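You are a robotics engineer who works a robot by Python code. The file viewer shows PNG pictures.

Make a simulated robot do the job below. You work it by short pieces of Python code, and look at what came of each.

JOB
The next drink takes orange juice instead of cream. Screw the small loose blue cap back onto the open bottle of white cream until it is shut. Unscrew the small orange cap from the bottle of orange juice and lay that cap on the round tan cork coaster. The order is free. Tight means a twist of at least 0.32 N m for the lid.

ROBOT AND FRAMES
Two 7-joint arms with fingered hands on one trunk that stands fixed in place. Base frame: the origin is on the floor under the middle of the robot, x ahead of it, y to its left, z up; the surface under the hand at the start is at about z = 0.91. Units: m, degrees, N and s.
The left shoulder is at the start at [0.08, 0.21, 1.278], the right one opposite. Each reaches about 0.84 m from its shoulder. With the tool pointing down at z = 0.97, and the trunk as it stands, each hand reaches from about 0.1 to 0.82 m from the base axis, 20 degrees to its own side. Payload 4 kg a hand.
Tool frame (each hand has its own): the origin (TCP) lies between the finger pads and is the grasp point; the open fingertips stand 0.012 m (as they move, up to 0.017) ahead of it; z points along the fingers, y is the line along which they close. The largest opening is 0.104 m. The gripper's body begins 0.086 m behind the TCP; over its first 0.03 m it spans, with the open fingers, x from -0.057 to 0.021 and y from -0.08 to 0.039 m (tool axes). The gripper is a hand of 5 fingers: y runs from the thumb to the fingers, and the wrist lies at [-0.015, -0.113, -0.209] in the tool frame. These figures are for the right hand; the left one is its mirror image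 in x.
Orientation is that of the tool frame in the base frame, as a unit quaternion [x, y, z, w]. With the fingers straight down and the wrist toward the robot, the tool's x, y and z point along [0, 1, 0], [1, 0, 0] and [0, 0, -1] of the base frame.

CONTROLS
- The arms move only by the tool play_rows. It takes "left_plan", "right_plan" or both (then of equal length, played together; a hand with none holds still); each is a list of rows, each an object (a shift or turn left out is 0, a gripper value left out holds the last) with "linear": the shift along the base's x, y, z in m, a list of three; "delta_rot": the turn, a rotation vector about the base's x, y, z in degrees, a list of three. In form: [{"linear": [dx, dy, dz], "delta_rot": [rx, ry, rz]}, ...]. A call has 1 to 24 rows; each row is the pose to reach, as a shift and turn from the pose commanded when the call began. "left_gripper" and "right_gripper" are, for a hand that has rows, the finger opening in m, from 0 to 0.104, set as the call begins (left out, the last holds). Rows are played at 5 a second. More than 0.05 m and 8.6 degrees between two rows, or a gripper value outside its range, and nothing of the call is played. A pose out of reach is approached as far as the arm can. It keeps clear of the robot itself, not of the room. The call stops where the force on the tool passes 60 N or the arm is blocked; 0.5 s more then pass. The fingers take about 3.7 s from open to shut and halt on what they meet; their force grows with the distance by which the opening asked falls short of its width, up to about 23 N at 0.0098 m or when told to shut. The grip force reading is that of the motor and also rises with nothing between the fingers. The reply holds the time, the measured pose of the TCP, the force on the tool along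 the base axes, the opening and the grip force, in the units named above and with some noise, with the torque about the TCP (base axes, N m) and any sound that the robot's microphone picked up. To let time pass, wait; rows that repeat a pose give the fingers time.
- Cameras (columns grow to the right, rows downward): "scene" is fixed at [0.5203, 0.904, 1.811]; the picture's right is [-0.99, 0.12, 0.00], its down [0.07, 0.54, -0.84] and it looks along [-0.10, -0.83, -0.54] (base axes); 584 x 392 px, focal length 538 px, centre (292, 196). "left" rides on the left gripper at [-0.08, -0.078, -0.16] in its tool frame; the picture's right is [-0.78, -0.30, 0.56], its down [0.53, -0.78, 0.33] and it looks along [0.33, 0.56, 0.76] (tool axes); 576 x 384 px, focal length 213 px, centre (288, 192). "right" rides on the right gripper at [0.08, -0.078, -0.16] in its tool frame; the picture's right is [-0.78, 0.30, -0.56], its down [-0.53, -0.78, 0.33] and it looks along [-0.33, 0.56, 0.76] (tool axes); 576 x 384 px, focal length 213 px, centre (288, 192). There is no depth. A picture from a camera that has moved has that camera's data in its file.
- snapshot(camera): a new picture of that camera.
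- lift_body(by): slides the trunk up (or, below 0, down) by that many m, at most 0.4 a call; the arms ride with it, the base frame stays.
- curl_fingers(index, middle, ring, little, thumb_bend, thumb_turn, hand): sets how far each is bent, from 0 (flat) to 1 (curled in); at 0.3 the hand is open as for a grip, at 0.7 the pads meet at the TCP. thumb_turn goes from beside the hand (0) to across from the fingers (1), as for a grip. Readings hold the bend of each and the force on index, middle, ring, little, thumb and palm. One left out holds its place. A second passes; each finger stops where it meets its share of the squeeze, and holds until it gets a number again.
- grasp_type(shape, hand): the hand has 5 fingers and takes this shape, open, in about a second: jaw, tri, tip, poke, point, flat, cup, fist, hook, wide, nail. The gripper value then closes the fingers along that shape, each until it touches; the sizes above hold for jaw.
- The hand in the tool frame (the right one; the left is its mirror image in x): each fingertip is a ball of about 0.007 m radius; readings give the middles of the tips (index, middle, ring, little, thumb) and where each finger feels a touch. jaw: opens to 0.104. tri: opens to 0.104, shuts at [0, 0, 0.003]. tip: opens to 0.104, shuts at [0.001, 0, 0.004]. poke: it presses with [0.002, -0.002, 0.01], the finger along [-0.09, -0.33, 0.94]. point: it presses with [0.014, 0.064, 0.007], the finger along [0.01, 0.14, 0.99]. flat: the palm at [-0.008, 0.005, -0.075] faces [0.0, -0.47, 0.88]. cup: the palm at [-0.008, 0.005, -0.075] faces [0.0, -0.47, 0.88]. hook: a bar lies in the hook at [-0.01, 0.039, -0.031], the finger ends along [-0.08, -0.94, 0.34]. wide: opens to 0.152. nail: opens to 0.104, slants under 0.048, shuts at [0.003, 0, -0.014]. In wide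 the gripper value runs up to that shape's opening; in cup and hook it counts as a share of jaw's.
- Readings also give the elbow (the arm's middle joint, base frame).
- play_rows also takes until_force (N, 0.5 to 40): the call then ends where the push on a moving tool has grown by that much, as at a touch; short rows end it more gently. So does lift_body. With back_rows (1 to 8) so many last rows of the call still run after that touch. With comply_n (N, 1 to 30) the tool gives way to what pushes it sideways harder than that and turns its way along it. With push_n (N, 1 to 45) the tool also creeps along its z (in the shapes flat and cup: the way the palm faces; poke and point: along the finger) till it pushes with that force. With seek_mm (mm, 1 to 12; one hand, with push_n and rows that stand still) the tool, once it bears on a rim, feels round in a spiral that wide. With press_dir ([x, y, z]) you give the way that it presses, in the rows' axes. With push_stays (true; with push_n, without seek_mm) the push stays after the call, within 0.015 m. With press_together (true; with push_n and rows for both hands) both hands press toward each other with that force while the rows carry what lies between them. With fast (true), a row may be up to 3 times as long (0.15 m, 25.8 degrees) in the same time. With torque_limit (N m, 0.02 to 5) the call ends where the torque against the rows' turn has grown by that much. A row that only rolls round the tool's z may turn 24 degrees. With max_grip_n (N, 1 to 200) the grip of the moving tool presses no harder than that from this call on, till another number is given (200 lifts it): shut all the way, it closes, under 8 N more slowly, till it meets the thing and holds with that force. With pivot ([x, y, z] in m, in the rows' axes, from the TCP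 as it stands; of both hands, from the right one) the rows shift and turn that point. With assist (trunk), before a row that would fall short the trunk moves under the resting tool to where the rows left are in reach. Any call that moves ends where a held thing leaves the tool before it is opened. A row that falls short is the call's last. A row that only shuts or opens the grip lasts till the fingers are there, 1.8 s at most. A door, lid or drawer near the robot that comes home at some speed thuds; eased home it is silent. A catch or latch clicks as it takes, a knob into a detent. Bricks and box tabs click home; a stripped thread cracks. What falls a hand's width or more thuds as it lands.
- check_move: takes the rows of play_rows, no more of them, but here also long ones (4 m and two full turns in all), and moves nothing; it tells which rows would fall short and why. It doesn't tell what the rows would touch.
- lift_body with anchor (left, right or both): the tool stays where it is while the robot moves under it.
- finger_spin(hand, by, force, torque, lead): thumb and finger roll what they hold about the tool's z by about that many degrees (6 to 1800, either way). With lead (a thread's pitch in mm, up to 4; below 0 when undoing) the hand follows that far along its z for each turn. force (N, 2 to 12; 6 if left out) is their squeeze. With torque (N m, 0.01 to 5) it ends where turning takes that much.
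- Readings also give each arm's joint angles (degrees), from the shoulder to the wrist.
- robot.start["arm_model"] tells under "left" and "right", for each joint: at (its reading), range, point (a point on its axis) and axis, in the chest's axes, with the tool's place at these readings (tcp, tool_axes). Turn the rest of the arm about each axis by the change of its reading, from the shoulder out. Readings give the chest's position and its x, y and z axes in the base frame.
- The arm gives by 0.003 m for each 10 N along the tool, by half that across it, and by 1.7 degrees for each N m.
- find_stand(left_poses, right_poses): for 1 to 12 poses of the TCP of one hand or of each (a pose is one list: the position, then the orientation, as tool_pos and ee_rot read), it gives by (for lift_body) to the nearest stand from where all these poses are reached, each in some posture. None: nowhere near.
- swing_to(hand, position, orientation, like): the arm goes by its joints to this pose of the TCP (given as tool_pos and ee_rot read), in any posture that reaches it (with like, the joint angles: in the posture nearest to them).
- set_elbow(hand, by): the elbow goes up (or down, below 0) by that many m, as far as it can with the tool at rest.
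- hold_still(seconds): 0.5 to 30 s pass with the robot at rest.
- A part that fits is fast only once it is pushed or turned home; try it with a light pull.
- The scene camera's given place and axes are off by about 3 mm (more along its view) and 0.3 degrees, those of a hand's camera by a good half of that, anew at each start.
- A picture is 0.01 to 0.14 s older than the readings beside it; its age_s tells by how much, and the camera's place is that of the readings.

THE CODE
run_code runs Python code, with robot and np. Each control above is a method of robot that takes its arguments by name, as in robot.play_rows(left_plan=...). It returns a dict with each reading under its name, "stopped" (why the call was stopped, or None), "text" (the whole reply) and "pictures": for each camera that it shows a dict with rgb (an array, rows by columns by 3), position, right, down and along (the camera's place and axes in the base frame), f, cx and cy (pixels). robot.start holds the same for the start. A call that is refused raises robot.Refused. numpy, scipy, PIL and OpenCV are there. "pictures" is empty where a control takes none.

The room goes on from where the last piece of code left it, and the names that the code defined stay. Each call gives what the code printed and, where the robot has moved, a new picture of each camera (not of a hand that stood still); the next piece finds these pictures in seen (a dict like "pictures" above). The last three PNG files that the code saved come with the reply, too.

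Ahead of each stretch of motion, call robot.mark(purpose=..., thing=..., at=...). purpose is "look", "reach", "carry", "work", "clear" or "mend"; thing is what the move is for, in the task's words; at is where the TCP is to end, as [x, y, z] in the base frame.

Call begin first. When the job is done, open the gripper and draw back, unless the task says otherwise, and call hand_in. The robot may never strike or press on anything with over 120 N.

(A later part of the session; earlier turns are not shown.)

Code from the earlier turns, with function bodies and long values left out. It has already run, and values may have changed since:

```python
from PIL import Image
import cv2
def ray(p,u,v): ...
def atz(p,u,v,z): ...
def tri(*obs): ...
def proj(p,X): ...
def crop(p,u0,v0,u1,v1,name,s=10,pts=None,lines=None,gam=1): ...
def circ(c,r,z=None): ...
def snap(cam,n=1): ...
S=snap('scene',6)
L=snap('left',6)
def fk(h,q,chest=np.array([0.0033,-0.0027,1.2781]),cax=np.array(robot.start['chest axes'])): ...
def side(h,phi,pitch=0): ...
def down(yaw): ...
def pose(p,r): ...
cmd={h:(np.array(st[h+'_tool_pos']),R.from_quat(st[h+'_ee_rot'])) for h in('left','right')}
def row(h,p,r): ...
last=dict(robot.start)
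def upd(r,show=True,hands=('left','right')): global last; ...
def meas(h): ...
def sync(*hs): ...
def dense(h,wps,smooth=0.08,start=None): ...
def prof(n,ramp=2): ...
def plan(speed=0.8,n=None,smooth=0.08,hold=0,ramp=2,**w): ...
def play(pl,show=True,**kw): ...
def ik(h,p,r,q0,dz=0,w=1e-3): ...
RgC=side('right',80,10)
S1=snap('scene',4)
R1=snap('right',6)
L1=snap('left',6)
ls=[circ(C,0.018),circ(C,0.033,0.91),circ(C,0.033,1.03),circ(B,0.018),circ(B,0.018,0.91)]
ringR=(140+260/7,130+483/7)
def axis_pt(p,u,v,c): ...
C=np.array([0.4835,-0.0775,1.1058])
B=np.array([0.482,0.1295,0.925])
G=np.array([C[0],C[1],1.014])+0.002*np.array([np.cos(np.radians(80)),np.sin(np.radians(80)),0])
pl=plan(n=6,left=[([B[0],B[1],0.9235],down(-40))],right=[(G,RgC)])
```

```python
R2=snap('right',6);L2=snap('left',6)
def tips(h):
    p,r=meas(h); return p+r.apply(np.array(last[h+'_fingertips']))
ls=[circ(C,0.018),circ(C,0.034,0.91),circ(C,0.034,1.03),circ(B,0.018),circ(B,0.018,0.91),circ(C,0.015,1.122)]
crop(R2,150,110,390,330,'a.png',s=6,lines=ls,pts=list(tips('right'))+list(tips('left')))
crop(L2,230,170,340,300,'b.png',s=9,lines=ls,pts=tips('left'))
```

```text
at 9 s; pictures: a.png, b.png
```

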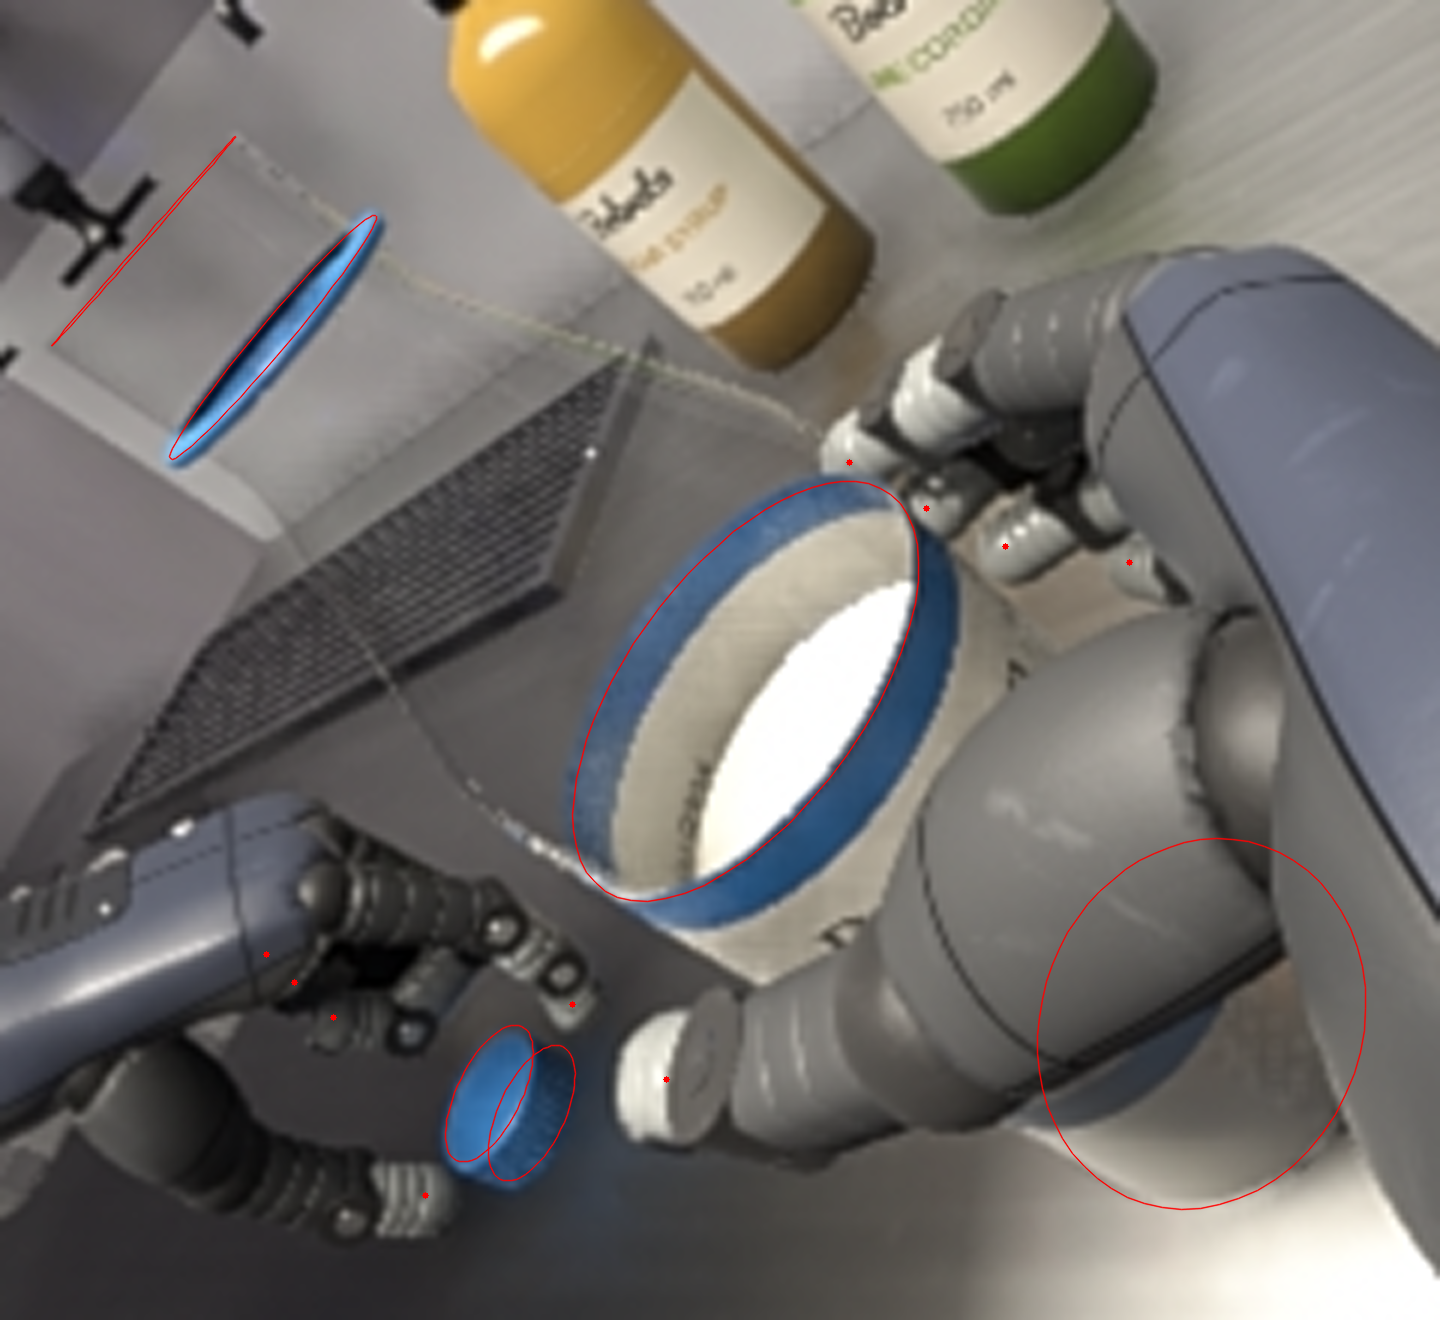

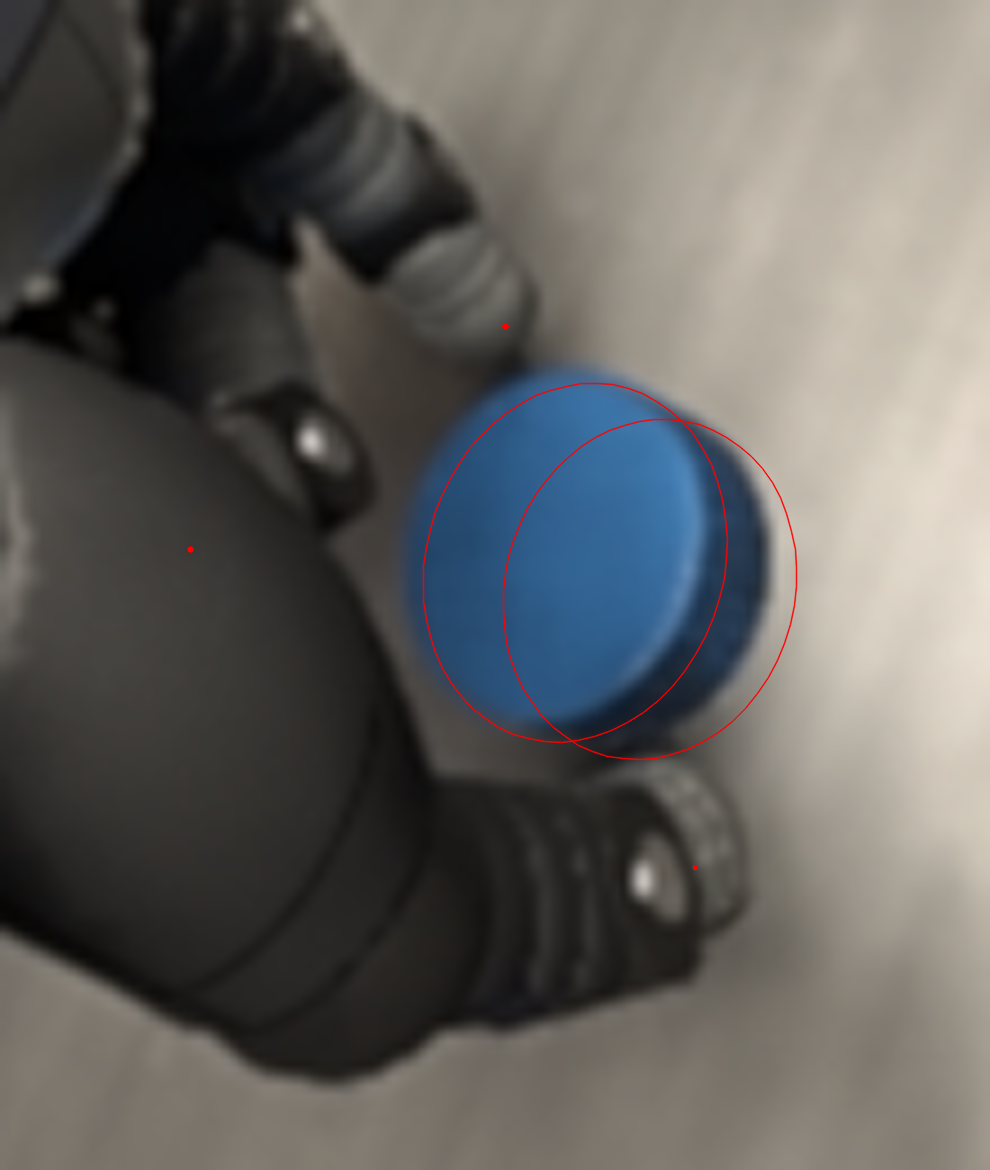

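```python
Z={'linear':[0,0,0],'delta_rot':[0,0,0]}
r=play({'left_plan':[Z],'right_plan':[Z]},left_gripper=0.0,right_gripper=0.0,max_grip_n=10)
R3=snap('right',6);L3=snap('left',6)
crop(R3,150,110,390,330,'a.png',s=6,lines=ls,pts=list(tips('right'))+list(tips('left')))
crop(L3,230,170,340,300,'b.png',s=9,lines=ls,pts=tips('left'))
```

```text
t 10.8 stopped None
  left {'tool_pos': [0.4815, 0.1303, 0.9244], 'ee_rot': [0.907, 0.422, -0.004, 0.0], 'ft_force': [0.1, 0.4, 0.1], 'mean force': [0.05, -0.03, 0.07], 'torque': [-0.03, 0.01, -0.03], 'gripper_width': 0.0315, 'grip_force': 9.7, 'shape': 'tip', 'bend': [0.58, 1.0, 1.0, 1.0, 0.59, 1.0], 'finger forces': [9.2, 0.0, 0.1, 0.0, 9.1, 0.0], 'fingertips': [[0.0006, 0.0229, 0.0037], [0.0095, -0.0027, -0.0573], [0.0253, -0.0063, -0.0636], [0.0371, -0.0063, -0.0701], [-0.0003, -0.0219, 0.0035]], 'touch': [[-0.0002, 0.0179, 0.0028], None, None, None, [-0.0003, -0.0162, 0.0023]], 'joint angles': [57.8, 54.7, -93.0, 100.3, 53.4, -56.6, 2.6], 'elbow': [0.1932, 0.4285, 1.1063]}
  right {'tool_pos': [0.4853, -0.0755, 1.014], 'ee_rot': [0.586, 0.492, 0.494, -0.413], 'ft_force': [0.9, 0.0, 0.1], 'mean force': [0.17, 0.06, 0.0], 'torque': [-0.01, -0.06, 0.03], 'gripper_width': 0.056, 'grip_force': 9.5, 'shape': 'jaw', 'bend': [0.51, 0.5, 0.5, 0.54, 0.48, 0.99], 'finger forces': [4.6, 2.6, 1.8, 1.1, 10.2, 0.0], 'fingertips': [[0.0057, 0.0321, 0.004], [-0.0111, 0.0333, 0.004], [-0.0272, 0.0341, 0.0003], [-0.0442, 0.0311, -0.0124], [0.0009, -0.0403, 0.004]], 'touch': [[0.0062, 0.0264, 0.0013], [-0.0115, 0.028, 0.0018], [-0.0268, 0.0289, 0.0003], [-0.0435, 0.026, -0.011], [0.0002, -0.0347, -0.0001]], 'joint angles': [76.7, -6.5, -60.1, 100.0, 71.7, -61.5, 5.9], 'elbow': [0.0521, -0.1704, 0.9811]}
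   {"left joints allow a turn about the tool's z of": [170.0, -100.0], "right joints allow a turn about the tool's z of": [170.0, -160.0], 'trunk travel left (down, up)': [-0.653, 0.187], 'chest position': [0.0018, 0.0007, 1.2778]}
  err left [-0.0005  0.0008  0.0009] [-0.19  0.42 -0.1 ]
  err right [0.0015 0.     0.    ] [ 0.14 -0.14 -0.07]
at 11 s; pictures: scene, right, left, a.png, b.png
```

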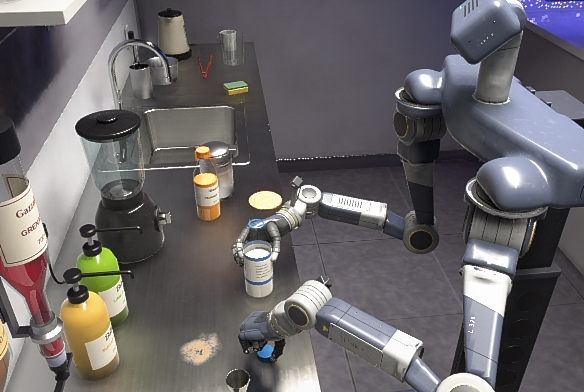

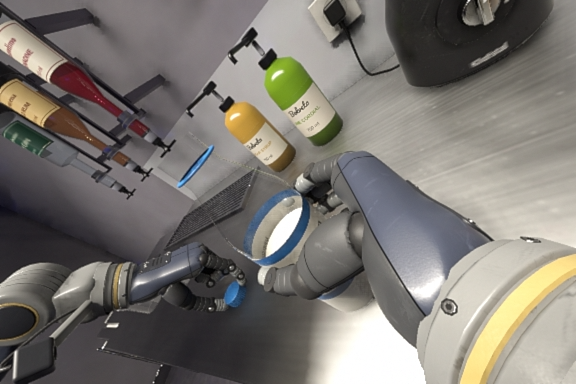

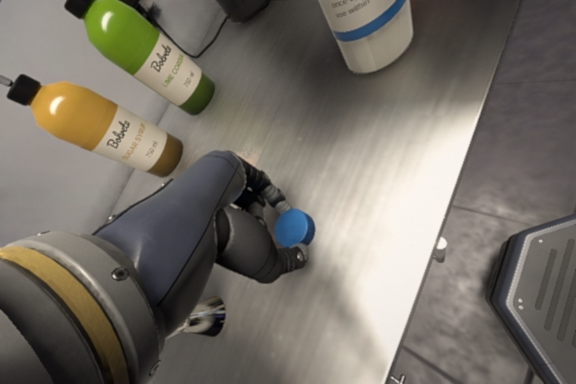

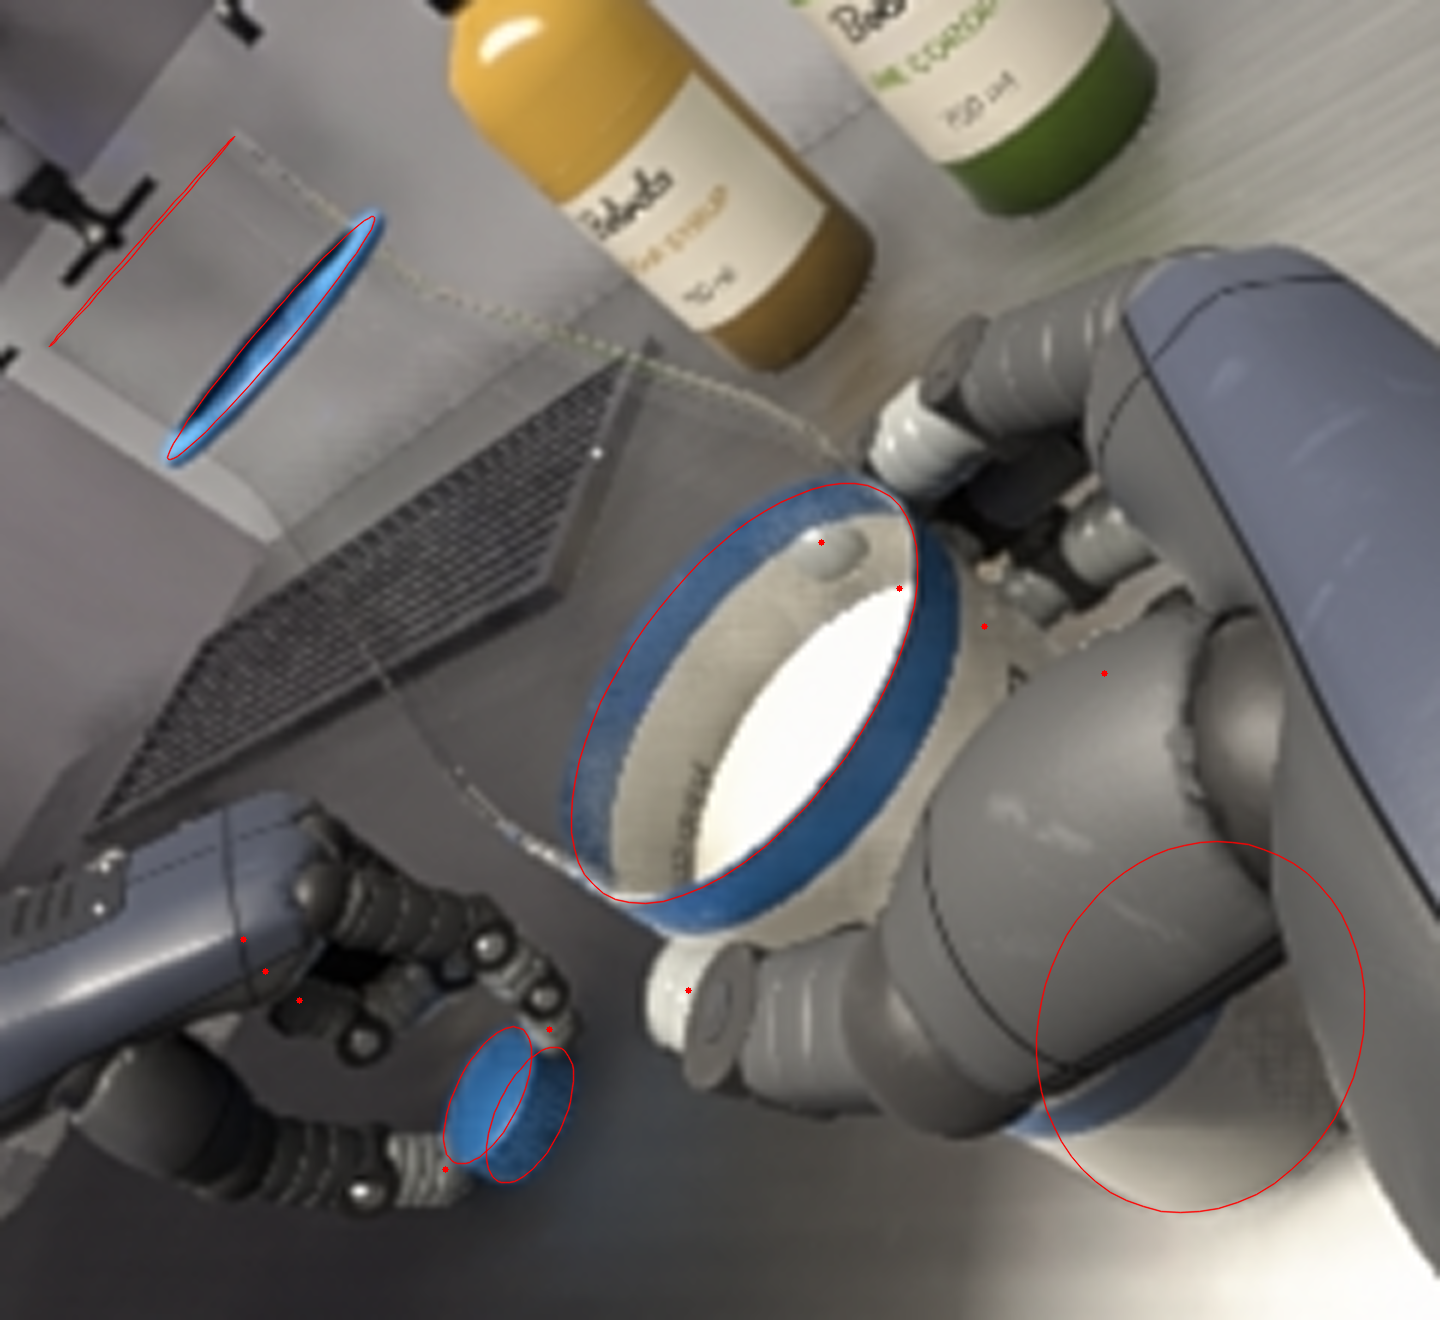

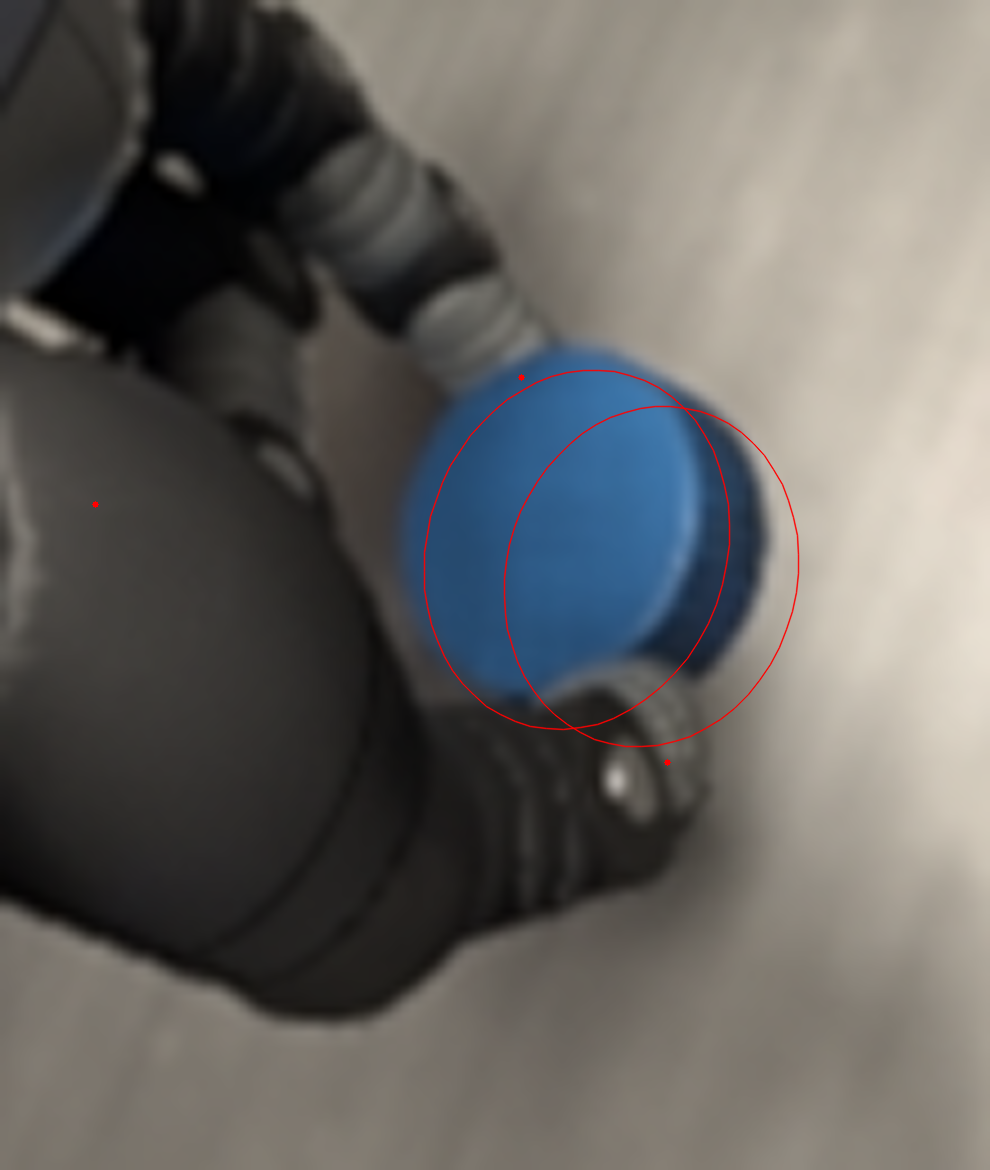

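```python
RL=down(-40)
robot.mark(purpose='carry',thing='small loose blue cap onto the bottle of white cream',at=[float(C[0]),float(C[1]),1.128])
pl=plan(speed=0.7,smooth=0.06,left=[([B[0],B[1]-0.005,1.02],RL),([C[0],0.03,1.17],RL),([C[0],C[1]+0.005,1.18],RL),([C[0],C[1],1.144],RL)])
for rw in pl['left_plan']: print((cmd['left'][0]+rw['linear']).round(3))
print(robot.check_move(**pl)['text'])
r=play(pl)
R4=snap('right',6);L4=snap('left',6);S4=snap('scene',4)
p,rr=meas('left'); cc=p+[0,0,0.001]
ls=[circ(C,0.018),circ(C,0.015,1.122),circ(cc,0.018),circ(cc,0.018,cc[2]-0.015)]
crop(R4,120,80,250,210,'a.png',s=9,lines=ls)
crop(L4,230,170,360,300,'b.png',s=9,lines=ls)
```

```text
[0.482 0.129 0.935]
[0.482 0.128 0.958]
[0.482 0.125 0.992]
[0.482 0.118 1.025]
[0.482 0.102 1.055]
[0.483 0.084 1.084]
[0.483 0.066 1.113]
[0.483 0.047 1.141]
[0.483 0.024 1.163]
[ 0.483 -0.006  1.173]
[ 0.483 -0.039  1.176]
[ 0.484 -0.065  1.168]
[ 0.484 -0.074  1.153]
[ 0.484 -0.078  1.144]
every row is in reach
left fingertips at the last pose, as now bent (base frame): [[0.501, -0.092, 1.14], [0.487, -0.068, 1.201], [0.495, -0.054, 1.208], [0.503, -0.045, 1.214], [0.466, -0.063, 1.141]]
t 14.1 stopped None
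  left {'tool_pos': [0.4833, -0.0764, 1.1451], 'ee_rot': [0.907, 0.421, -0.002, 0.0], 'ft_force': [0.0, -0.3, 0.1], 'torque': [-0.01, -0.01, 0.0], 'gripper_width': 0.0315, 'grip_force': 9.7, 'shape': 'tip', 'bend': [0.58, 1.0, 1.0, 1.0, 0.59, 1.0], 'finger forces': [9.3, 0.0, 0.0, 0.0, 9.1, 0.1], 'fingertips': [[0.0006, 0.0229, 0.0037], [0.0089, -0.0025, -0.059], [0.0247, -0.0039, -0.0656], [0.0368, -0.0051, -0.0704], [-0.0003, -0.0219, 0.0035]], 'touch': [[0.0007, 0.0178, 0.0027], None, None, None, [0.0003, -0.016, 0.0023]], 'joint angles': [11.7, 86.8, -71.1, 91.8, 64.6, -79.5, 37.1], 'elbow': [0.3709, 0.2895, 1.2581]}
  right {'tool_pos': [0.4854, -0.0757, 1.0138], 'ee_rot': [0.588, 0.493, 0.492, -0.411], 'ft_force': [0.9, 0.4, 2.1], 'torque': [0.03, -0.06, -0.01], 'gripper_width': 0.0557, 'grip_force': 9.7, 'shape': 'jaw', 'bend': [0.51, 0.5, 0.5, 0.54, 0.48, 1.0], 'finger forces': [4.5, 2.7, 1.6, 1.3, 10.7, 0.0], 'fingertips': [[0.0057, 0.0321, 0.004], [-0.0111, 0.0333, 0.004], [-0.0279, 0.0339, 0.0001], [-0.0414, 0.0312, -0.0132], [0.0009, -0.0403, 0.004]], 'touch': [[0.0058, 0.0274, 0.002], [-0.011, 0.0285, 0.0024], [-0.0272, 0.0283, 0.0009], [-0.0422, 0.0268, -0.0109], [0.0004, -0.0349, 0.0]], 'joint angles': [76.6, -6.6, -60.0, 99.8, 71.4, -61.5, 5.6], 'elbow': [0.0536, -0.1715, 0.9846]}
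   {"left joints allow a turn about the tool's z of": [110.0, -110.0], 'trunk travel left (down, up)': [-0.653, 0.187], 'chest position': [0.0027, 0.0014, 1.2801]}
  err left [-0.0002  0.0011  0.0011] [-0.1   0.21 -0.2 ]
at 14 s; pictures: scene, left, a.png, b.png
```

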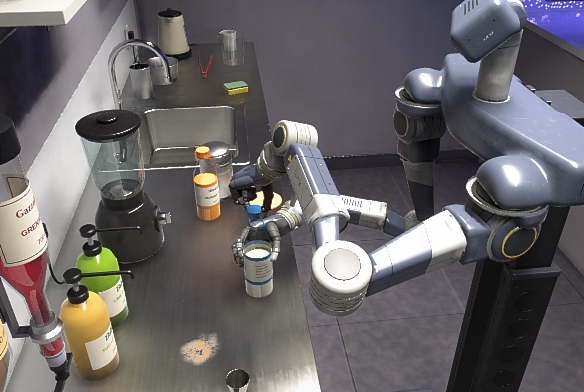

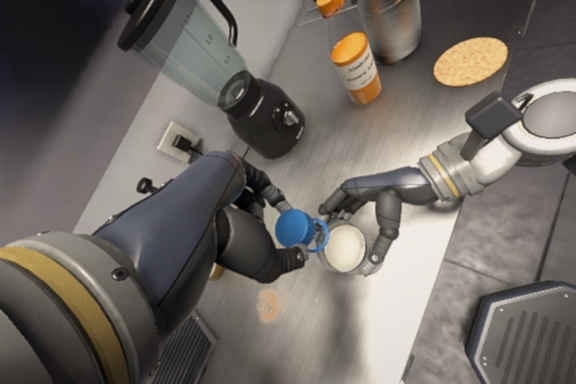

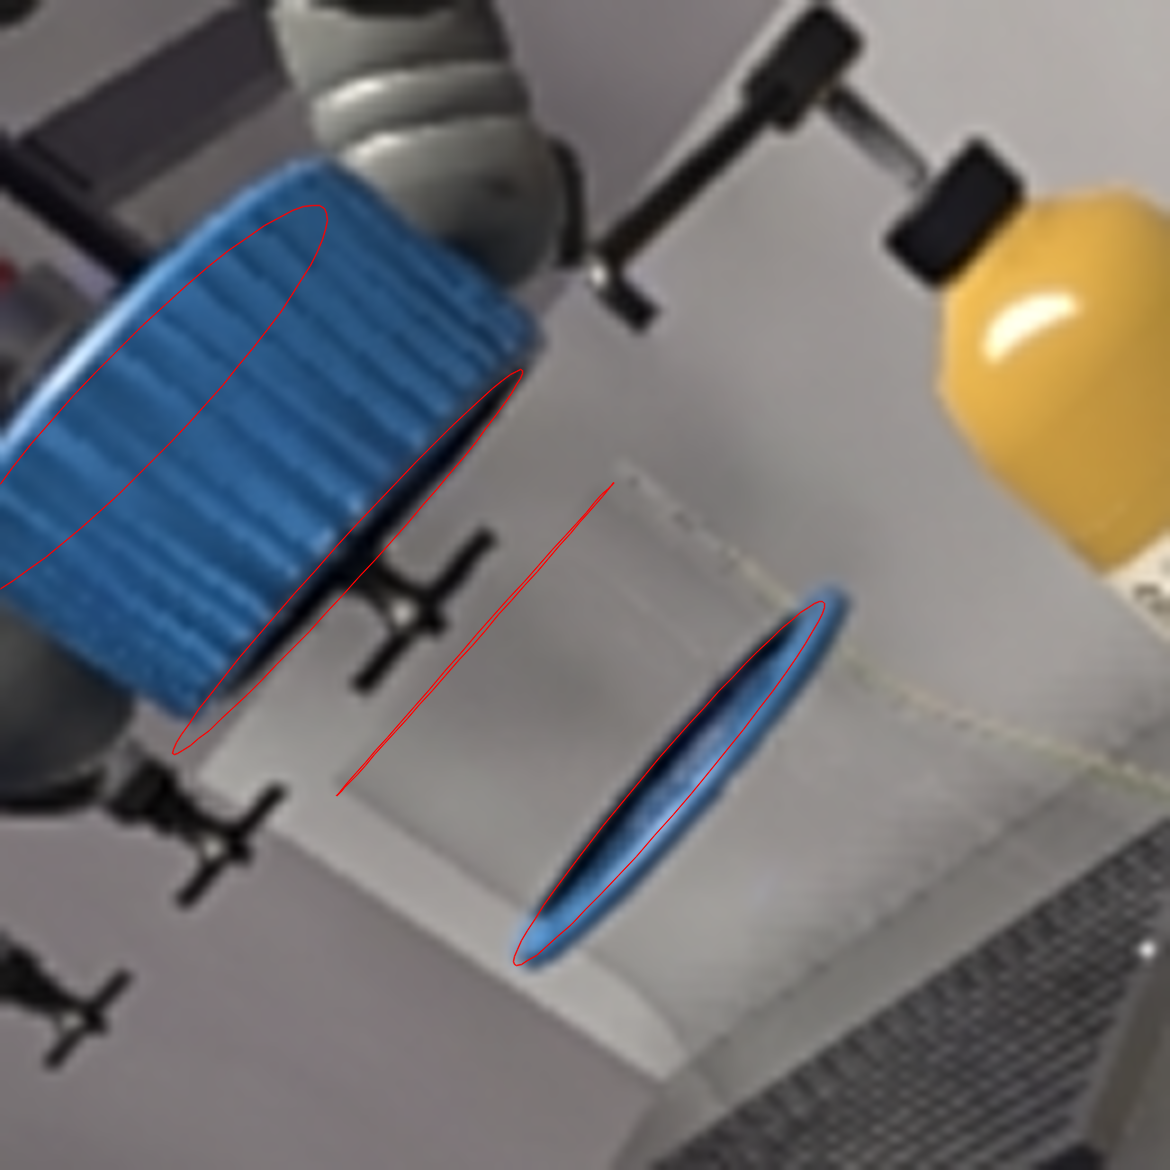

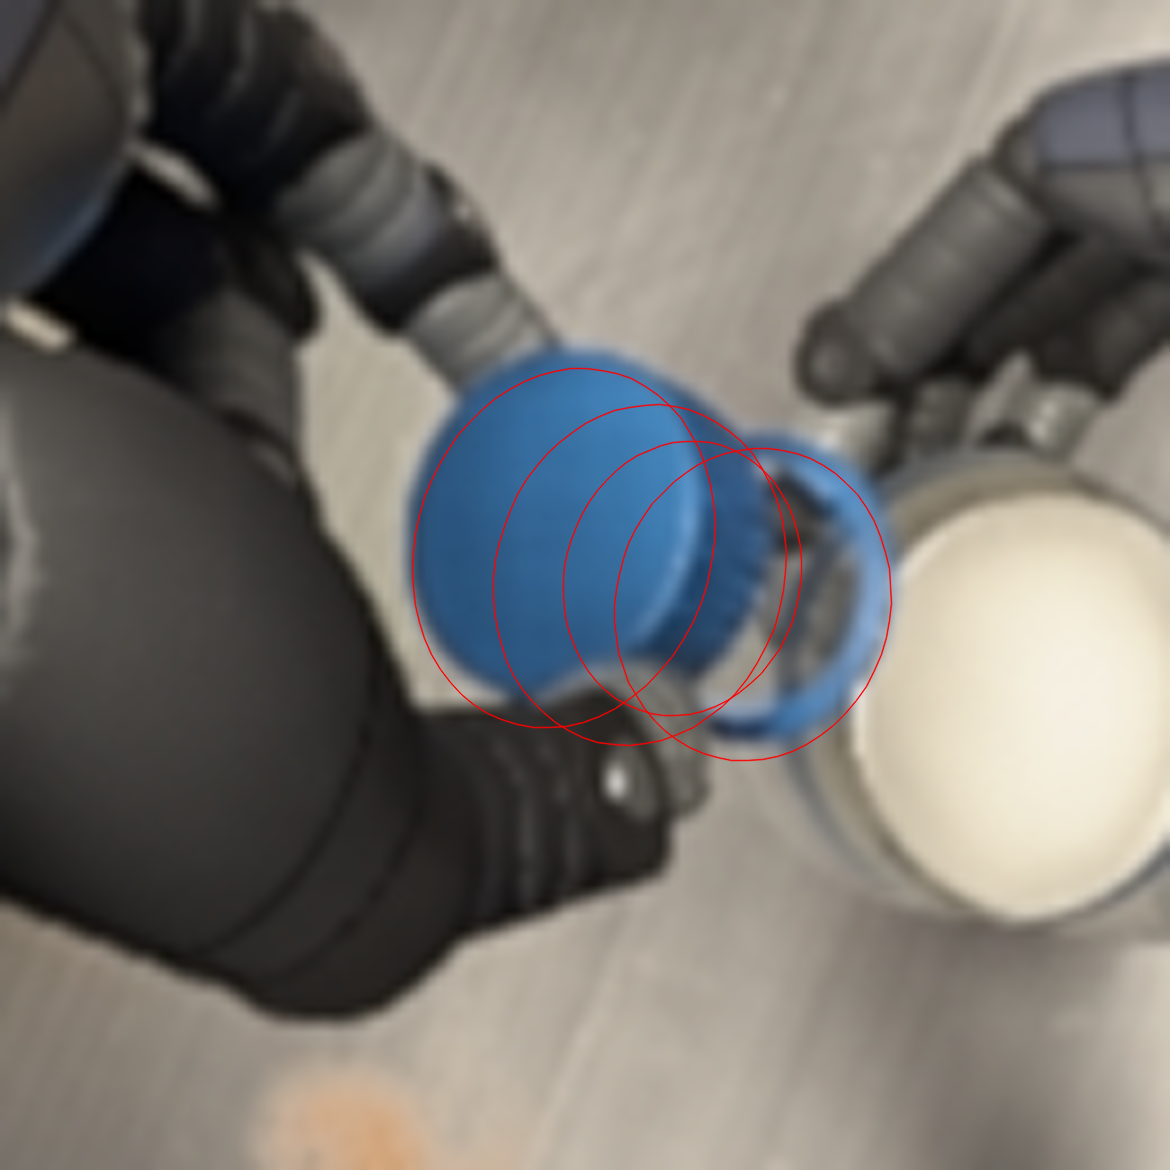

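```python
def rect(p,c,z0=1.085,z1=1.175,w=0.035,s=8000,gam=0.8):
    d=np.array(c[:2])-p['position'][:2]; d/=np.linalg.norm(d); e=np.array([d[1],-d[0],0])
    a=np.arange(-w,w,1/s); z=np.arange(z1,z0,-1/s)
    X=np.array([c[0],c[1],0])+a[None,:,None]*e+z[:,None,None]*np.array([0,0,1.])
    uv=proj(p,X)-0.5
    im=cv2.remap(p['rgb'],uv[...,0].astype(np.float32),uv[...,1].astype(np.float32),cv2.INTER_CUBIC)
    return im,a,z,e
def rects(ps,c,name='a.png',col='blue',**kw):
    ims=[]
    for p in ps:
        im,a,z,e=rect(p,c,**kw); f=im.astype(float)
        m=(f[...,2]-f[...,0])/(f.sum(-1)+30)*(1 if col=='blue' else -1)
        print('e',e.round(3))
        o=[]
        for zz in np.arange(z[0]-0.002,z[-1],-0.002):
            i=np.argmin(abs(z-zz)); k=np.where(m[i]>0.11)[0]
            if len(k)>5 and a[k[-1]]-a[k[0]]>0.03: o.append((round(float(zz),3),round(float(1000*(a[k[0]]+a[k[-1]])/2),1),round(float(1000*(a[k[-1]]-a[k[0]])),1)))
        print(o)
        im=(255*(im/255.)**0.8).astype(np.uint8)
        for x in(-0.018,0,0.018): im[::3,np.argmin(abs(a-x))]=(255,0,0)
        for zz in np.arange(np.ceil(z[-1]*100)/100,z[0],0.01):
            i=int(np.argmin(abs(z-zz))); im[i,:25]=(255,255,0); cv2.putText(im,f'{zz:.2f}',(28,i+4),0,0.45,(255,255,0))
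        ims.append(im)
    Image.fromarray(np.hstack(ims)).save(name)
rects([R4,L4,S4],C)
```

```text
e [ 0.785 -0.619  0.   ]
[(1.149, 1.6, 33.9), (1.147, 1.8, 36.4), (1.145, 1.8, 36.9), (1.143, 1.7, 37.1), (1.141, 1.6, 37.5), (1.139, 2.0, 39.0), (1.137, 1.9, 39.4), (1.135, 1.9, 37.6), (1.133, 1.9, 37.0), (1.105, 0.9, 36.8)]
e [ 0.084 -0.996  0.   ]
[(1.157, 1.2, 30.4), (1.155, 0.9, 31.4), (1.153, 0.9, 32.3), (1.151, 0.9, 33.1), (1.149, 1.1, 33.9), (1.147, 1.0, 34.5), (1.145, 0.9, 34.8), (1.143, 0.8, 35.1), (1.141, 1.0, 34.8), (1.139, 1.4, 33.6), (1.137, 2.0, 32.5), (1.135, 2.6, 31.3), (1.133, 3.0, 30.3), (1.103, 2.4, 33.9), (1.101, 2.1, 34.6), (1.099, 2.1, 34.6), (1.097, 2.3, 34.8), (1.095, 2.3, 34.5), (1.093, 2.4, 34.5), (1.091, 2.3, 34.1), (1.089, 2.4, 34.0), (1.087, 2.4, 33.9)]
e [-0.999  0.037  0.   ]
[(1.151, -0.9, 33.9), (1.149, -1.4, 35.8), (1.147, -1.9, 35.8), (1.145, -1.7, 35.5), (1.143, -1.3, 34.9), (1.141, -1.1, 34.5), (1.139, -1.6, 32.4), (1.137, -2.0, 30.3), (1.105, 2.0, 33.8), (1.103, 2.4, 33.6), (1.101, 3.1, 32.5)]
at 14 s; pictures: a.png
```

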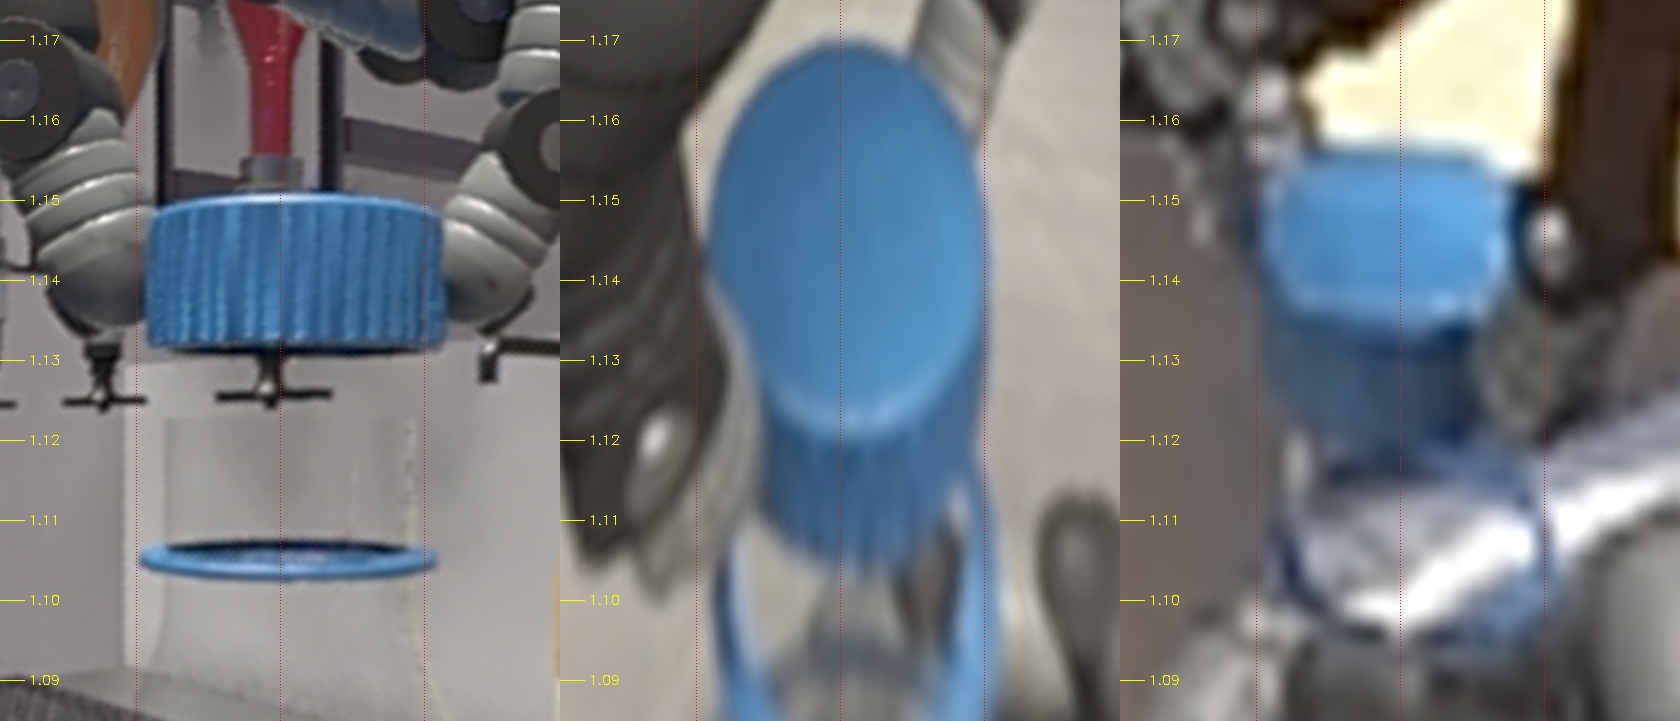

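```python
rows=[{'linear':[-0.0023,-0.0015,-d]} for d in (0.003,0.006,0.009,0.012,0.014,0.016,0.018,0.020,0.022,0.024)]
r=play({'left_plan':rows},until_force=3)
R5=snap('right',6);L5=snap('left',6);S5=snap('scene',4)
rects([R5,L5,S5],C)
```

```text
t 16.6 stopped stopped in row 10 (left hand): the force on the tool changed by as much as was asked; the commanded pose now lies on the row's line, as far along as the tool got
  left {'tool_pos': [0.4806, -0.0781, 1.1261], 'ee_rot': [0.907, 0.421, -0.002, 0.0], 'ft_force': [-0.4, 0.0, 1.1], 'torque': [-0.05, 0.04, -0.01], 'gripper_width': 0.0329, 'grip_force': 9.8, 'shape': 'tip', 'bend': [0.58, 1.0, 1.0, 1.0, 0.58, 1.0], 'finger forces': [9.6, 0.0, 0.1, 0.0, 9.7, 0.0], 'fingertips': [[0.0009, 0.0219, 0.0024], [0.0089, -0.0025, -0.059], [0.0247, -0.0039, -0.0656], [0.0368, -0.0051, -0.0704], [-0.0003, -0.0219, 0.0035]], 'touch': [[-0.0004, 0.0175, 0.0032], None, None, None, [-0.0013, -0.0171, 0.002]], 'joint angles': [12.1, 85.6, -73.3, 92.6, 63.4, -77.5, 38.2], 'elbow': [0.367, 0.2898, 1.2493]}
  right {'tool_pos': [0.4854, -0.0758, 1.0139], 'ee_rot': [0.588, 0.494, 0.491, -0.411], 'ft_force': [1.0, 0.1, 3.1], 'torque': [0.01, -0.08, 0.02], 'gripper_width': 0.0557, 'grip_force': 10.3, 'shape': 'jaw', 'bend': [0.51, 0.5, 0.5, 0.54, 0.48, 1.0], 'finger forces': [4.8, 2.6, 1.6, 1.7, 10.6, 0.0], 'fingertips': [[0.0051, 0.0319, 0.0043], [-0.0102, 0.0322, 0.0031], [-0.0271, 0.0339, -0.0001], [-0.0426, 0.0295, -0.0121], [0.0009, -0.0403, 0.004]], 'touch': [[0.0045, 0.0265, 0.0025], [-0.0108, 0.0284, 0.0014], [-0.0275, 0.0278, 0.0019], [-0.0416, 0.0265, -0.011], [-0.0005, -0.0348, 0.0]], 'joint angles': [76.6, -6.3, -60.2, 100.3, 71.3, -61.4, 6.2], 'elbow': [0.0515, -0.1721, 0.9766]}
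   {"left joints allow a turn about the tool's z of": [120.0, -120.0], 'trunk travel left (down, up)': [-0.652, 0.188], 'chest position': [0.003, -0.0, 1.2762], 'stopped in row 10 (left hand)': "the force on the tool changed by as much as was asked; the commanded pose now lies on the row's line, as far along as the tool got"}
e [ 0.785 -0.619  0.   ]
[(1.129, 1.0, 36.5), (1.127, 1.1, 37.4), (1.125, 0.8, 37.6), (1.123, 0.8, 37.6), (1.121, 1.0, 39.0), (1.119, 1.4, 40.1), (1.117, 1.4, 38.6), (1.115, 1.3, 37.5), (1.113, 1.3, 35.3), (1.105, 1.0, 36.3)]
e [ 0.098 -0.995  0.   ]
[(1.139, 3.1, 30.1), (1.137, 2.9, 31.4), (1.135, 2.8, 32.4), (1.133, 2.9, 33.3), (1.131, 3.0, 34.0), (1.129, 3.1, 34.6), (1.127, 3.1, 34.8), (1.125, 3.1, 35.1), (1.123, 3.1, 35.1), (1.121, 3.3, 34.6), (1.119, 3.8, 33.5), (1.117, 4.4, 32.3), (1.115, 4.9, 30.9), (1.113, 5.3, 30.1)]
e [-0.999  0.037  0.   ]
[(1.137, 0.5, 31.3), (1.135, 1.0, 35.8), (1.133, 0.4, 37.0), (1.131, -0.2, 36.8), (1.129, -0.5, 36.3), (1.127, -0.4, 35.8), (1.125, 0.2, 34.1), (1.123, 0.9, 33.5), (1.121, 0.3, 31.1)]
at 17 s; pictures: scene, left, a.png
```

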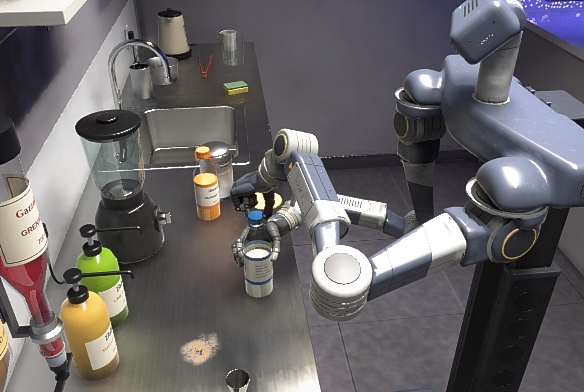

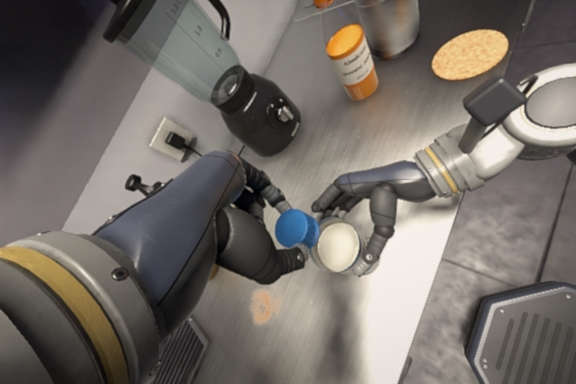

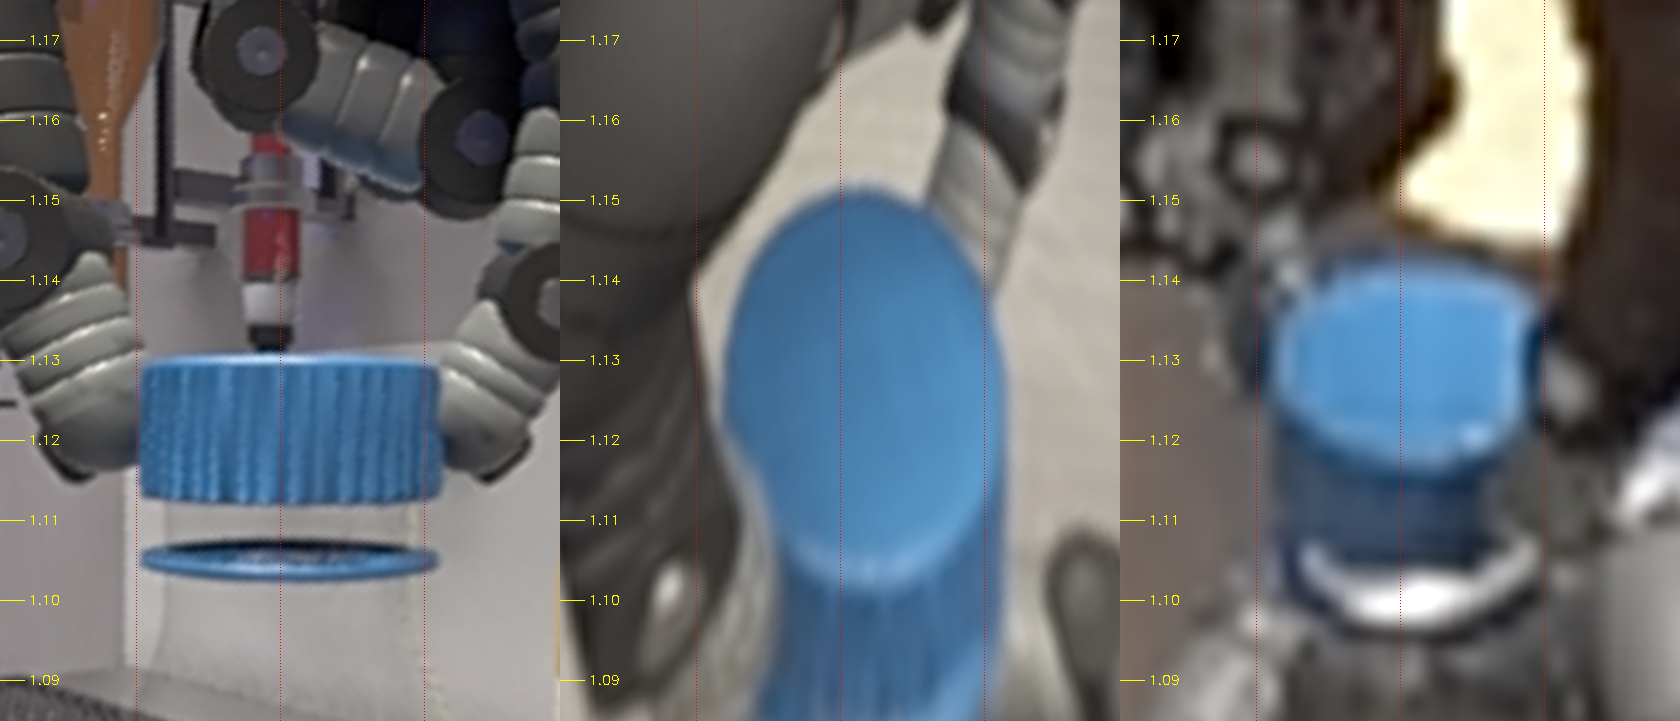

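```python
robot.mark(purpose='work',thing='screw the blue cap onto the bottle of white cream',at=[0.481,-0.078,1.121])
r=play({'right_plan':[Z]},right_gripper=0.0,max_grip_n=20)
r=upd(robot.finger_spin(hand='left',by=360,force=8,torque=0.42,lead=3)); sync('left')
print(r['text'][-600:])
R6=snap('right',6);L6=snap('left',6);S6=snap('scene',4)
rects([R6,L6,S6],C)
```

```text
t 17.2 stopped None
  left {'tool_pos': [0.4806, -0.0782, 1.1261], 'ee_rot': [0.907, 0.421, -0.002, 0.0], 'ft_force': [0.1, -0.1, 1.5], 'mean force': [0.13, -0.21, 0.7], 'torque': [-0.04, -0.04, 0.01], 'gripper_width': 0.0329, 'grip_force': 10.1, 'shape': 'tip', 'bend': [0.58, 1.0, 1.0, 1.0, 0.58, 1.0], 'finger forces': [9.5, 0.0, 0.0, 0.0, 9.6, 0.0], 'fingertips': [[0.0009, 0.0219, 0.0024], [0.0089, -0.0025, -0.059], [0.0247, -0.0039, -0.0656], [0.0368, -0.0051, -0.0704], [-0.0003, -0.0219, 0.0035]], 'touch': [[-0.0005, 0.0179, 0.0034], None, None, None, [-0.0001, -0.0171, 0.0016]], 'joint angles': [12.1, 85.7, -73.3, 92.6, 63.4, -77.5, 38.2], 'elbow': [0.367, 0.2898, 1.2493]}
  right {'tool_pos': [0.4854, -0.076, 1.0138], 'ee_rot': [0.588, 0.493, 0.492, -0.411], 'ft_force': [0.3, 0.4, 2.5], 'mean force': [0.04, 0.6, 2.39], 'torque': [-0.04, -0.07, -0.04], 'gripper_width': 0.0537, 'grip_force': 20.6, 'shape': 'jaw', 'bend': [0.52, 0.5, 0.5, 0.54, 0.48, 1.0], 'finger forces': [9.5, 5.2, 2.2, 2.3, 19.7, 0.1], 'fingertips': [[0.0051, 0.0308, 0.0038], [-0.0103, 0.0328, 0.0042], [-0.0269, 0.0336, 0.0], [-0.0432, 0.0297, -0.0119], [0.0009, -0.0403, 0.004]], 'touch': [[0.005, 0.0273, 0.0021], [-0.011, 0.0282, 0.0022], [-0.0272, 0.0277, 0.0013], [-0.0424, 0.0267, -0.0107], [-0.0008, -0.0355, -0.0001]], 'joint angles': [76.6, -6.3, -60.2, 100.3, 71.2, -61.4, 6.3], 'elbow': [0.0522, -0.1721, 0.9824]}
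   {"right joints allow a turn about the tool's z of": [170.0, -160.0], 'trunk travel left (down, up)': [-0.652, 0.188], 'chest position': [0.003, -0.0, 1.2762]}
  err right [ 0.0016 -0.0005 -0.0002] [-0.26 -0.06 -0.13]
t 43.4 stopped None
  left {'tool_pos': [0.4861, -0.0802, 1.126], 'ee_rot': [0.998, -0.056, 0.001, 0.0], 'ft_force': [0.2, 0.2, -0.2], 'mean force': [1.42, -0.22, -0.29], 'torque': [0.01, 0.02, 0.0], 'gripper_width': 0.0393, 'grip_force': 0.1, 'shape': 'tip', 'bend': [0.54, 0.93, 0.95, 0.96, 0.55, 1.0], 'finger forces': [0.3, 0.1, 0.0, 0.0, 0.0, 0.0], 'fingertips': [[0.0005, 0.0274, 0.0039], [0.0083, -0.0044, -0.047], [0.0241, -0.0072, -0.056], [0.0367, -0.0078, -0.0627], [0.0, -0.0286, 0.0025]], 'joint angles': [2.5, 72.3, -46.9, 70.0, 79.5, -92.4, -38.6], 'elbow': [0.3582, 0.237, 1.1717]}
  right {'tool_pos': [0.4859, -0.0768, 1.013], 'ee_rot': [0.588, 0.495, 0.492, -0.41], 'ft_force': [0.7, 0.4, 0.8], 'mean force': [-1.28, 0.56, 0.57], 'torque': [-0.05, -0.1, 0.03], 'gripper_width': 0.0529, 'grip_force': 19.8, 'shape': 'jaw', 'bend': [0.52, 0.51, 0.5, 0.55, 0.49, 0.99], 'finger forces': [11.2, 5.4, 3.4, 2.1, 21.3, 0.1], 'fingertips': [[0.0048, 0.0307, 0.003], [-0.0109, 0.032, 0.0041], [-0.0277, 0.0329, 0.0001], [-0.0432, 0.0297, -0.0119], [0.0013, -0.0395, 0.0026]], 'touch': [[0.0052, 0.0272, 0.0019], [-0.0109, 0.0271, 0.0013], [-0.0271, 0.0282, 0.0001], [-0.0423, 0.0253, -0.0112], [0.0012, -0.0353, -0.0011]], 'joint angles': [76.5, -6.5, -60.1, 100.3, 71.2, -61.4, 6.1], 'elbow': [0.0503, -0.1746, 0.9801]}
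   {'trunk travel left (down, up)': [-0.652, 0.188], 'chest position': [0.0037, -0.0008, 1.2773], 'fingers rolled': 360.0, 'strokes': 9}
t_fingertips: [[0.0048, 0.0307, 0.003], [-0.0109, 0.032, 0.0041], [-0.0277, 0.0329, 0.0001], [-0.0432, 0.0297, -0.0119], [0.0013, -0.0395, 0.0026]]
right_touch: [[0.0052, 0.0272, 0.0019], [-0.0109, 0.0271, 0.0013], [-0.0271, 0.0282, 0.0001], [-0.0423, 0.0253, -0.0112], [0.0012, -0.0353, -0.0011]]
right_joint angles: [76.5, -6.5, -60.1, 100.3, 71.2, -61.4, 6.1]
right_elbow: [0.0503, -0.1746, 0.9801]
trunk travel left (down, up): [-0.652, 0.188]
chest position: [0.0037, -0.0008, 1.2773]
chest axes: [[1.0, 0.0, -0.0026], [0.0, 1.0, 0.0003], [0.0026, -0.0003, 1.0]]
fingers rolled: 360.0
strokes: 9
e [ 0.785 -0.619  0.   ]
[(1.125, -0.8, 30.9), (1.121, -0.7, 30.0), (1.119, -0.6, 30.4), (1.117, 0.0, 31.5), (1.115, 0.3, 31.9), (1.113, 1.1, 33.6), (1.111, 2.9, 36.5), (1.105, 2.0, 35.0)]
e [-0.785 -0.619  0.   ]
[(1.141, 3.9, 31.0), (1.139, 3.9, 32.1), (1.137, 4.2, 33.6), (1.135, 4.3, 34.5), (1.133, 4.3, 35.1), (1.131, 4.4, 35.3), (1.129, 4.4, 35.4), (1.127, 4.4, 35.6), (1.125, 4.4, 35.4), (1.123, 4.5, 35.0), (1.121, 4.6, 34.9), (1.119, 4.7, 34.6), (1.117, 4.8, 34.1), (1.115, 4.8, 33.8), (1.113, 4.9, 33.6), (1.111, 5.3, 34.0), (1.109, 5.5, 33.5), (1.107, 5.4, 32.9), (1.105, 5.0, 32.5), (1.103, 4.6, 32.3), (1.101, 4.4, 31.8), (1.099, 4.5, 30.5)]
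e [-0.999  0.037  0.   ]
[]
at 43 s; pictures: scene, right, left, a.png
```

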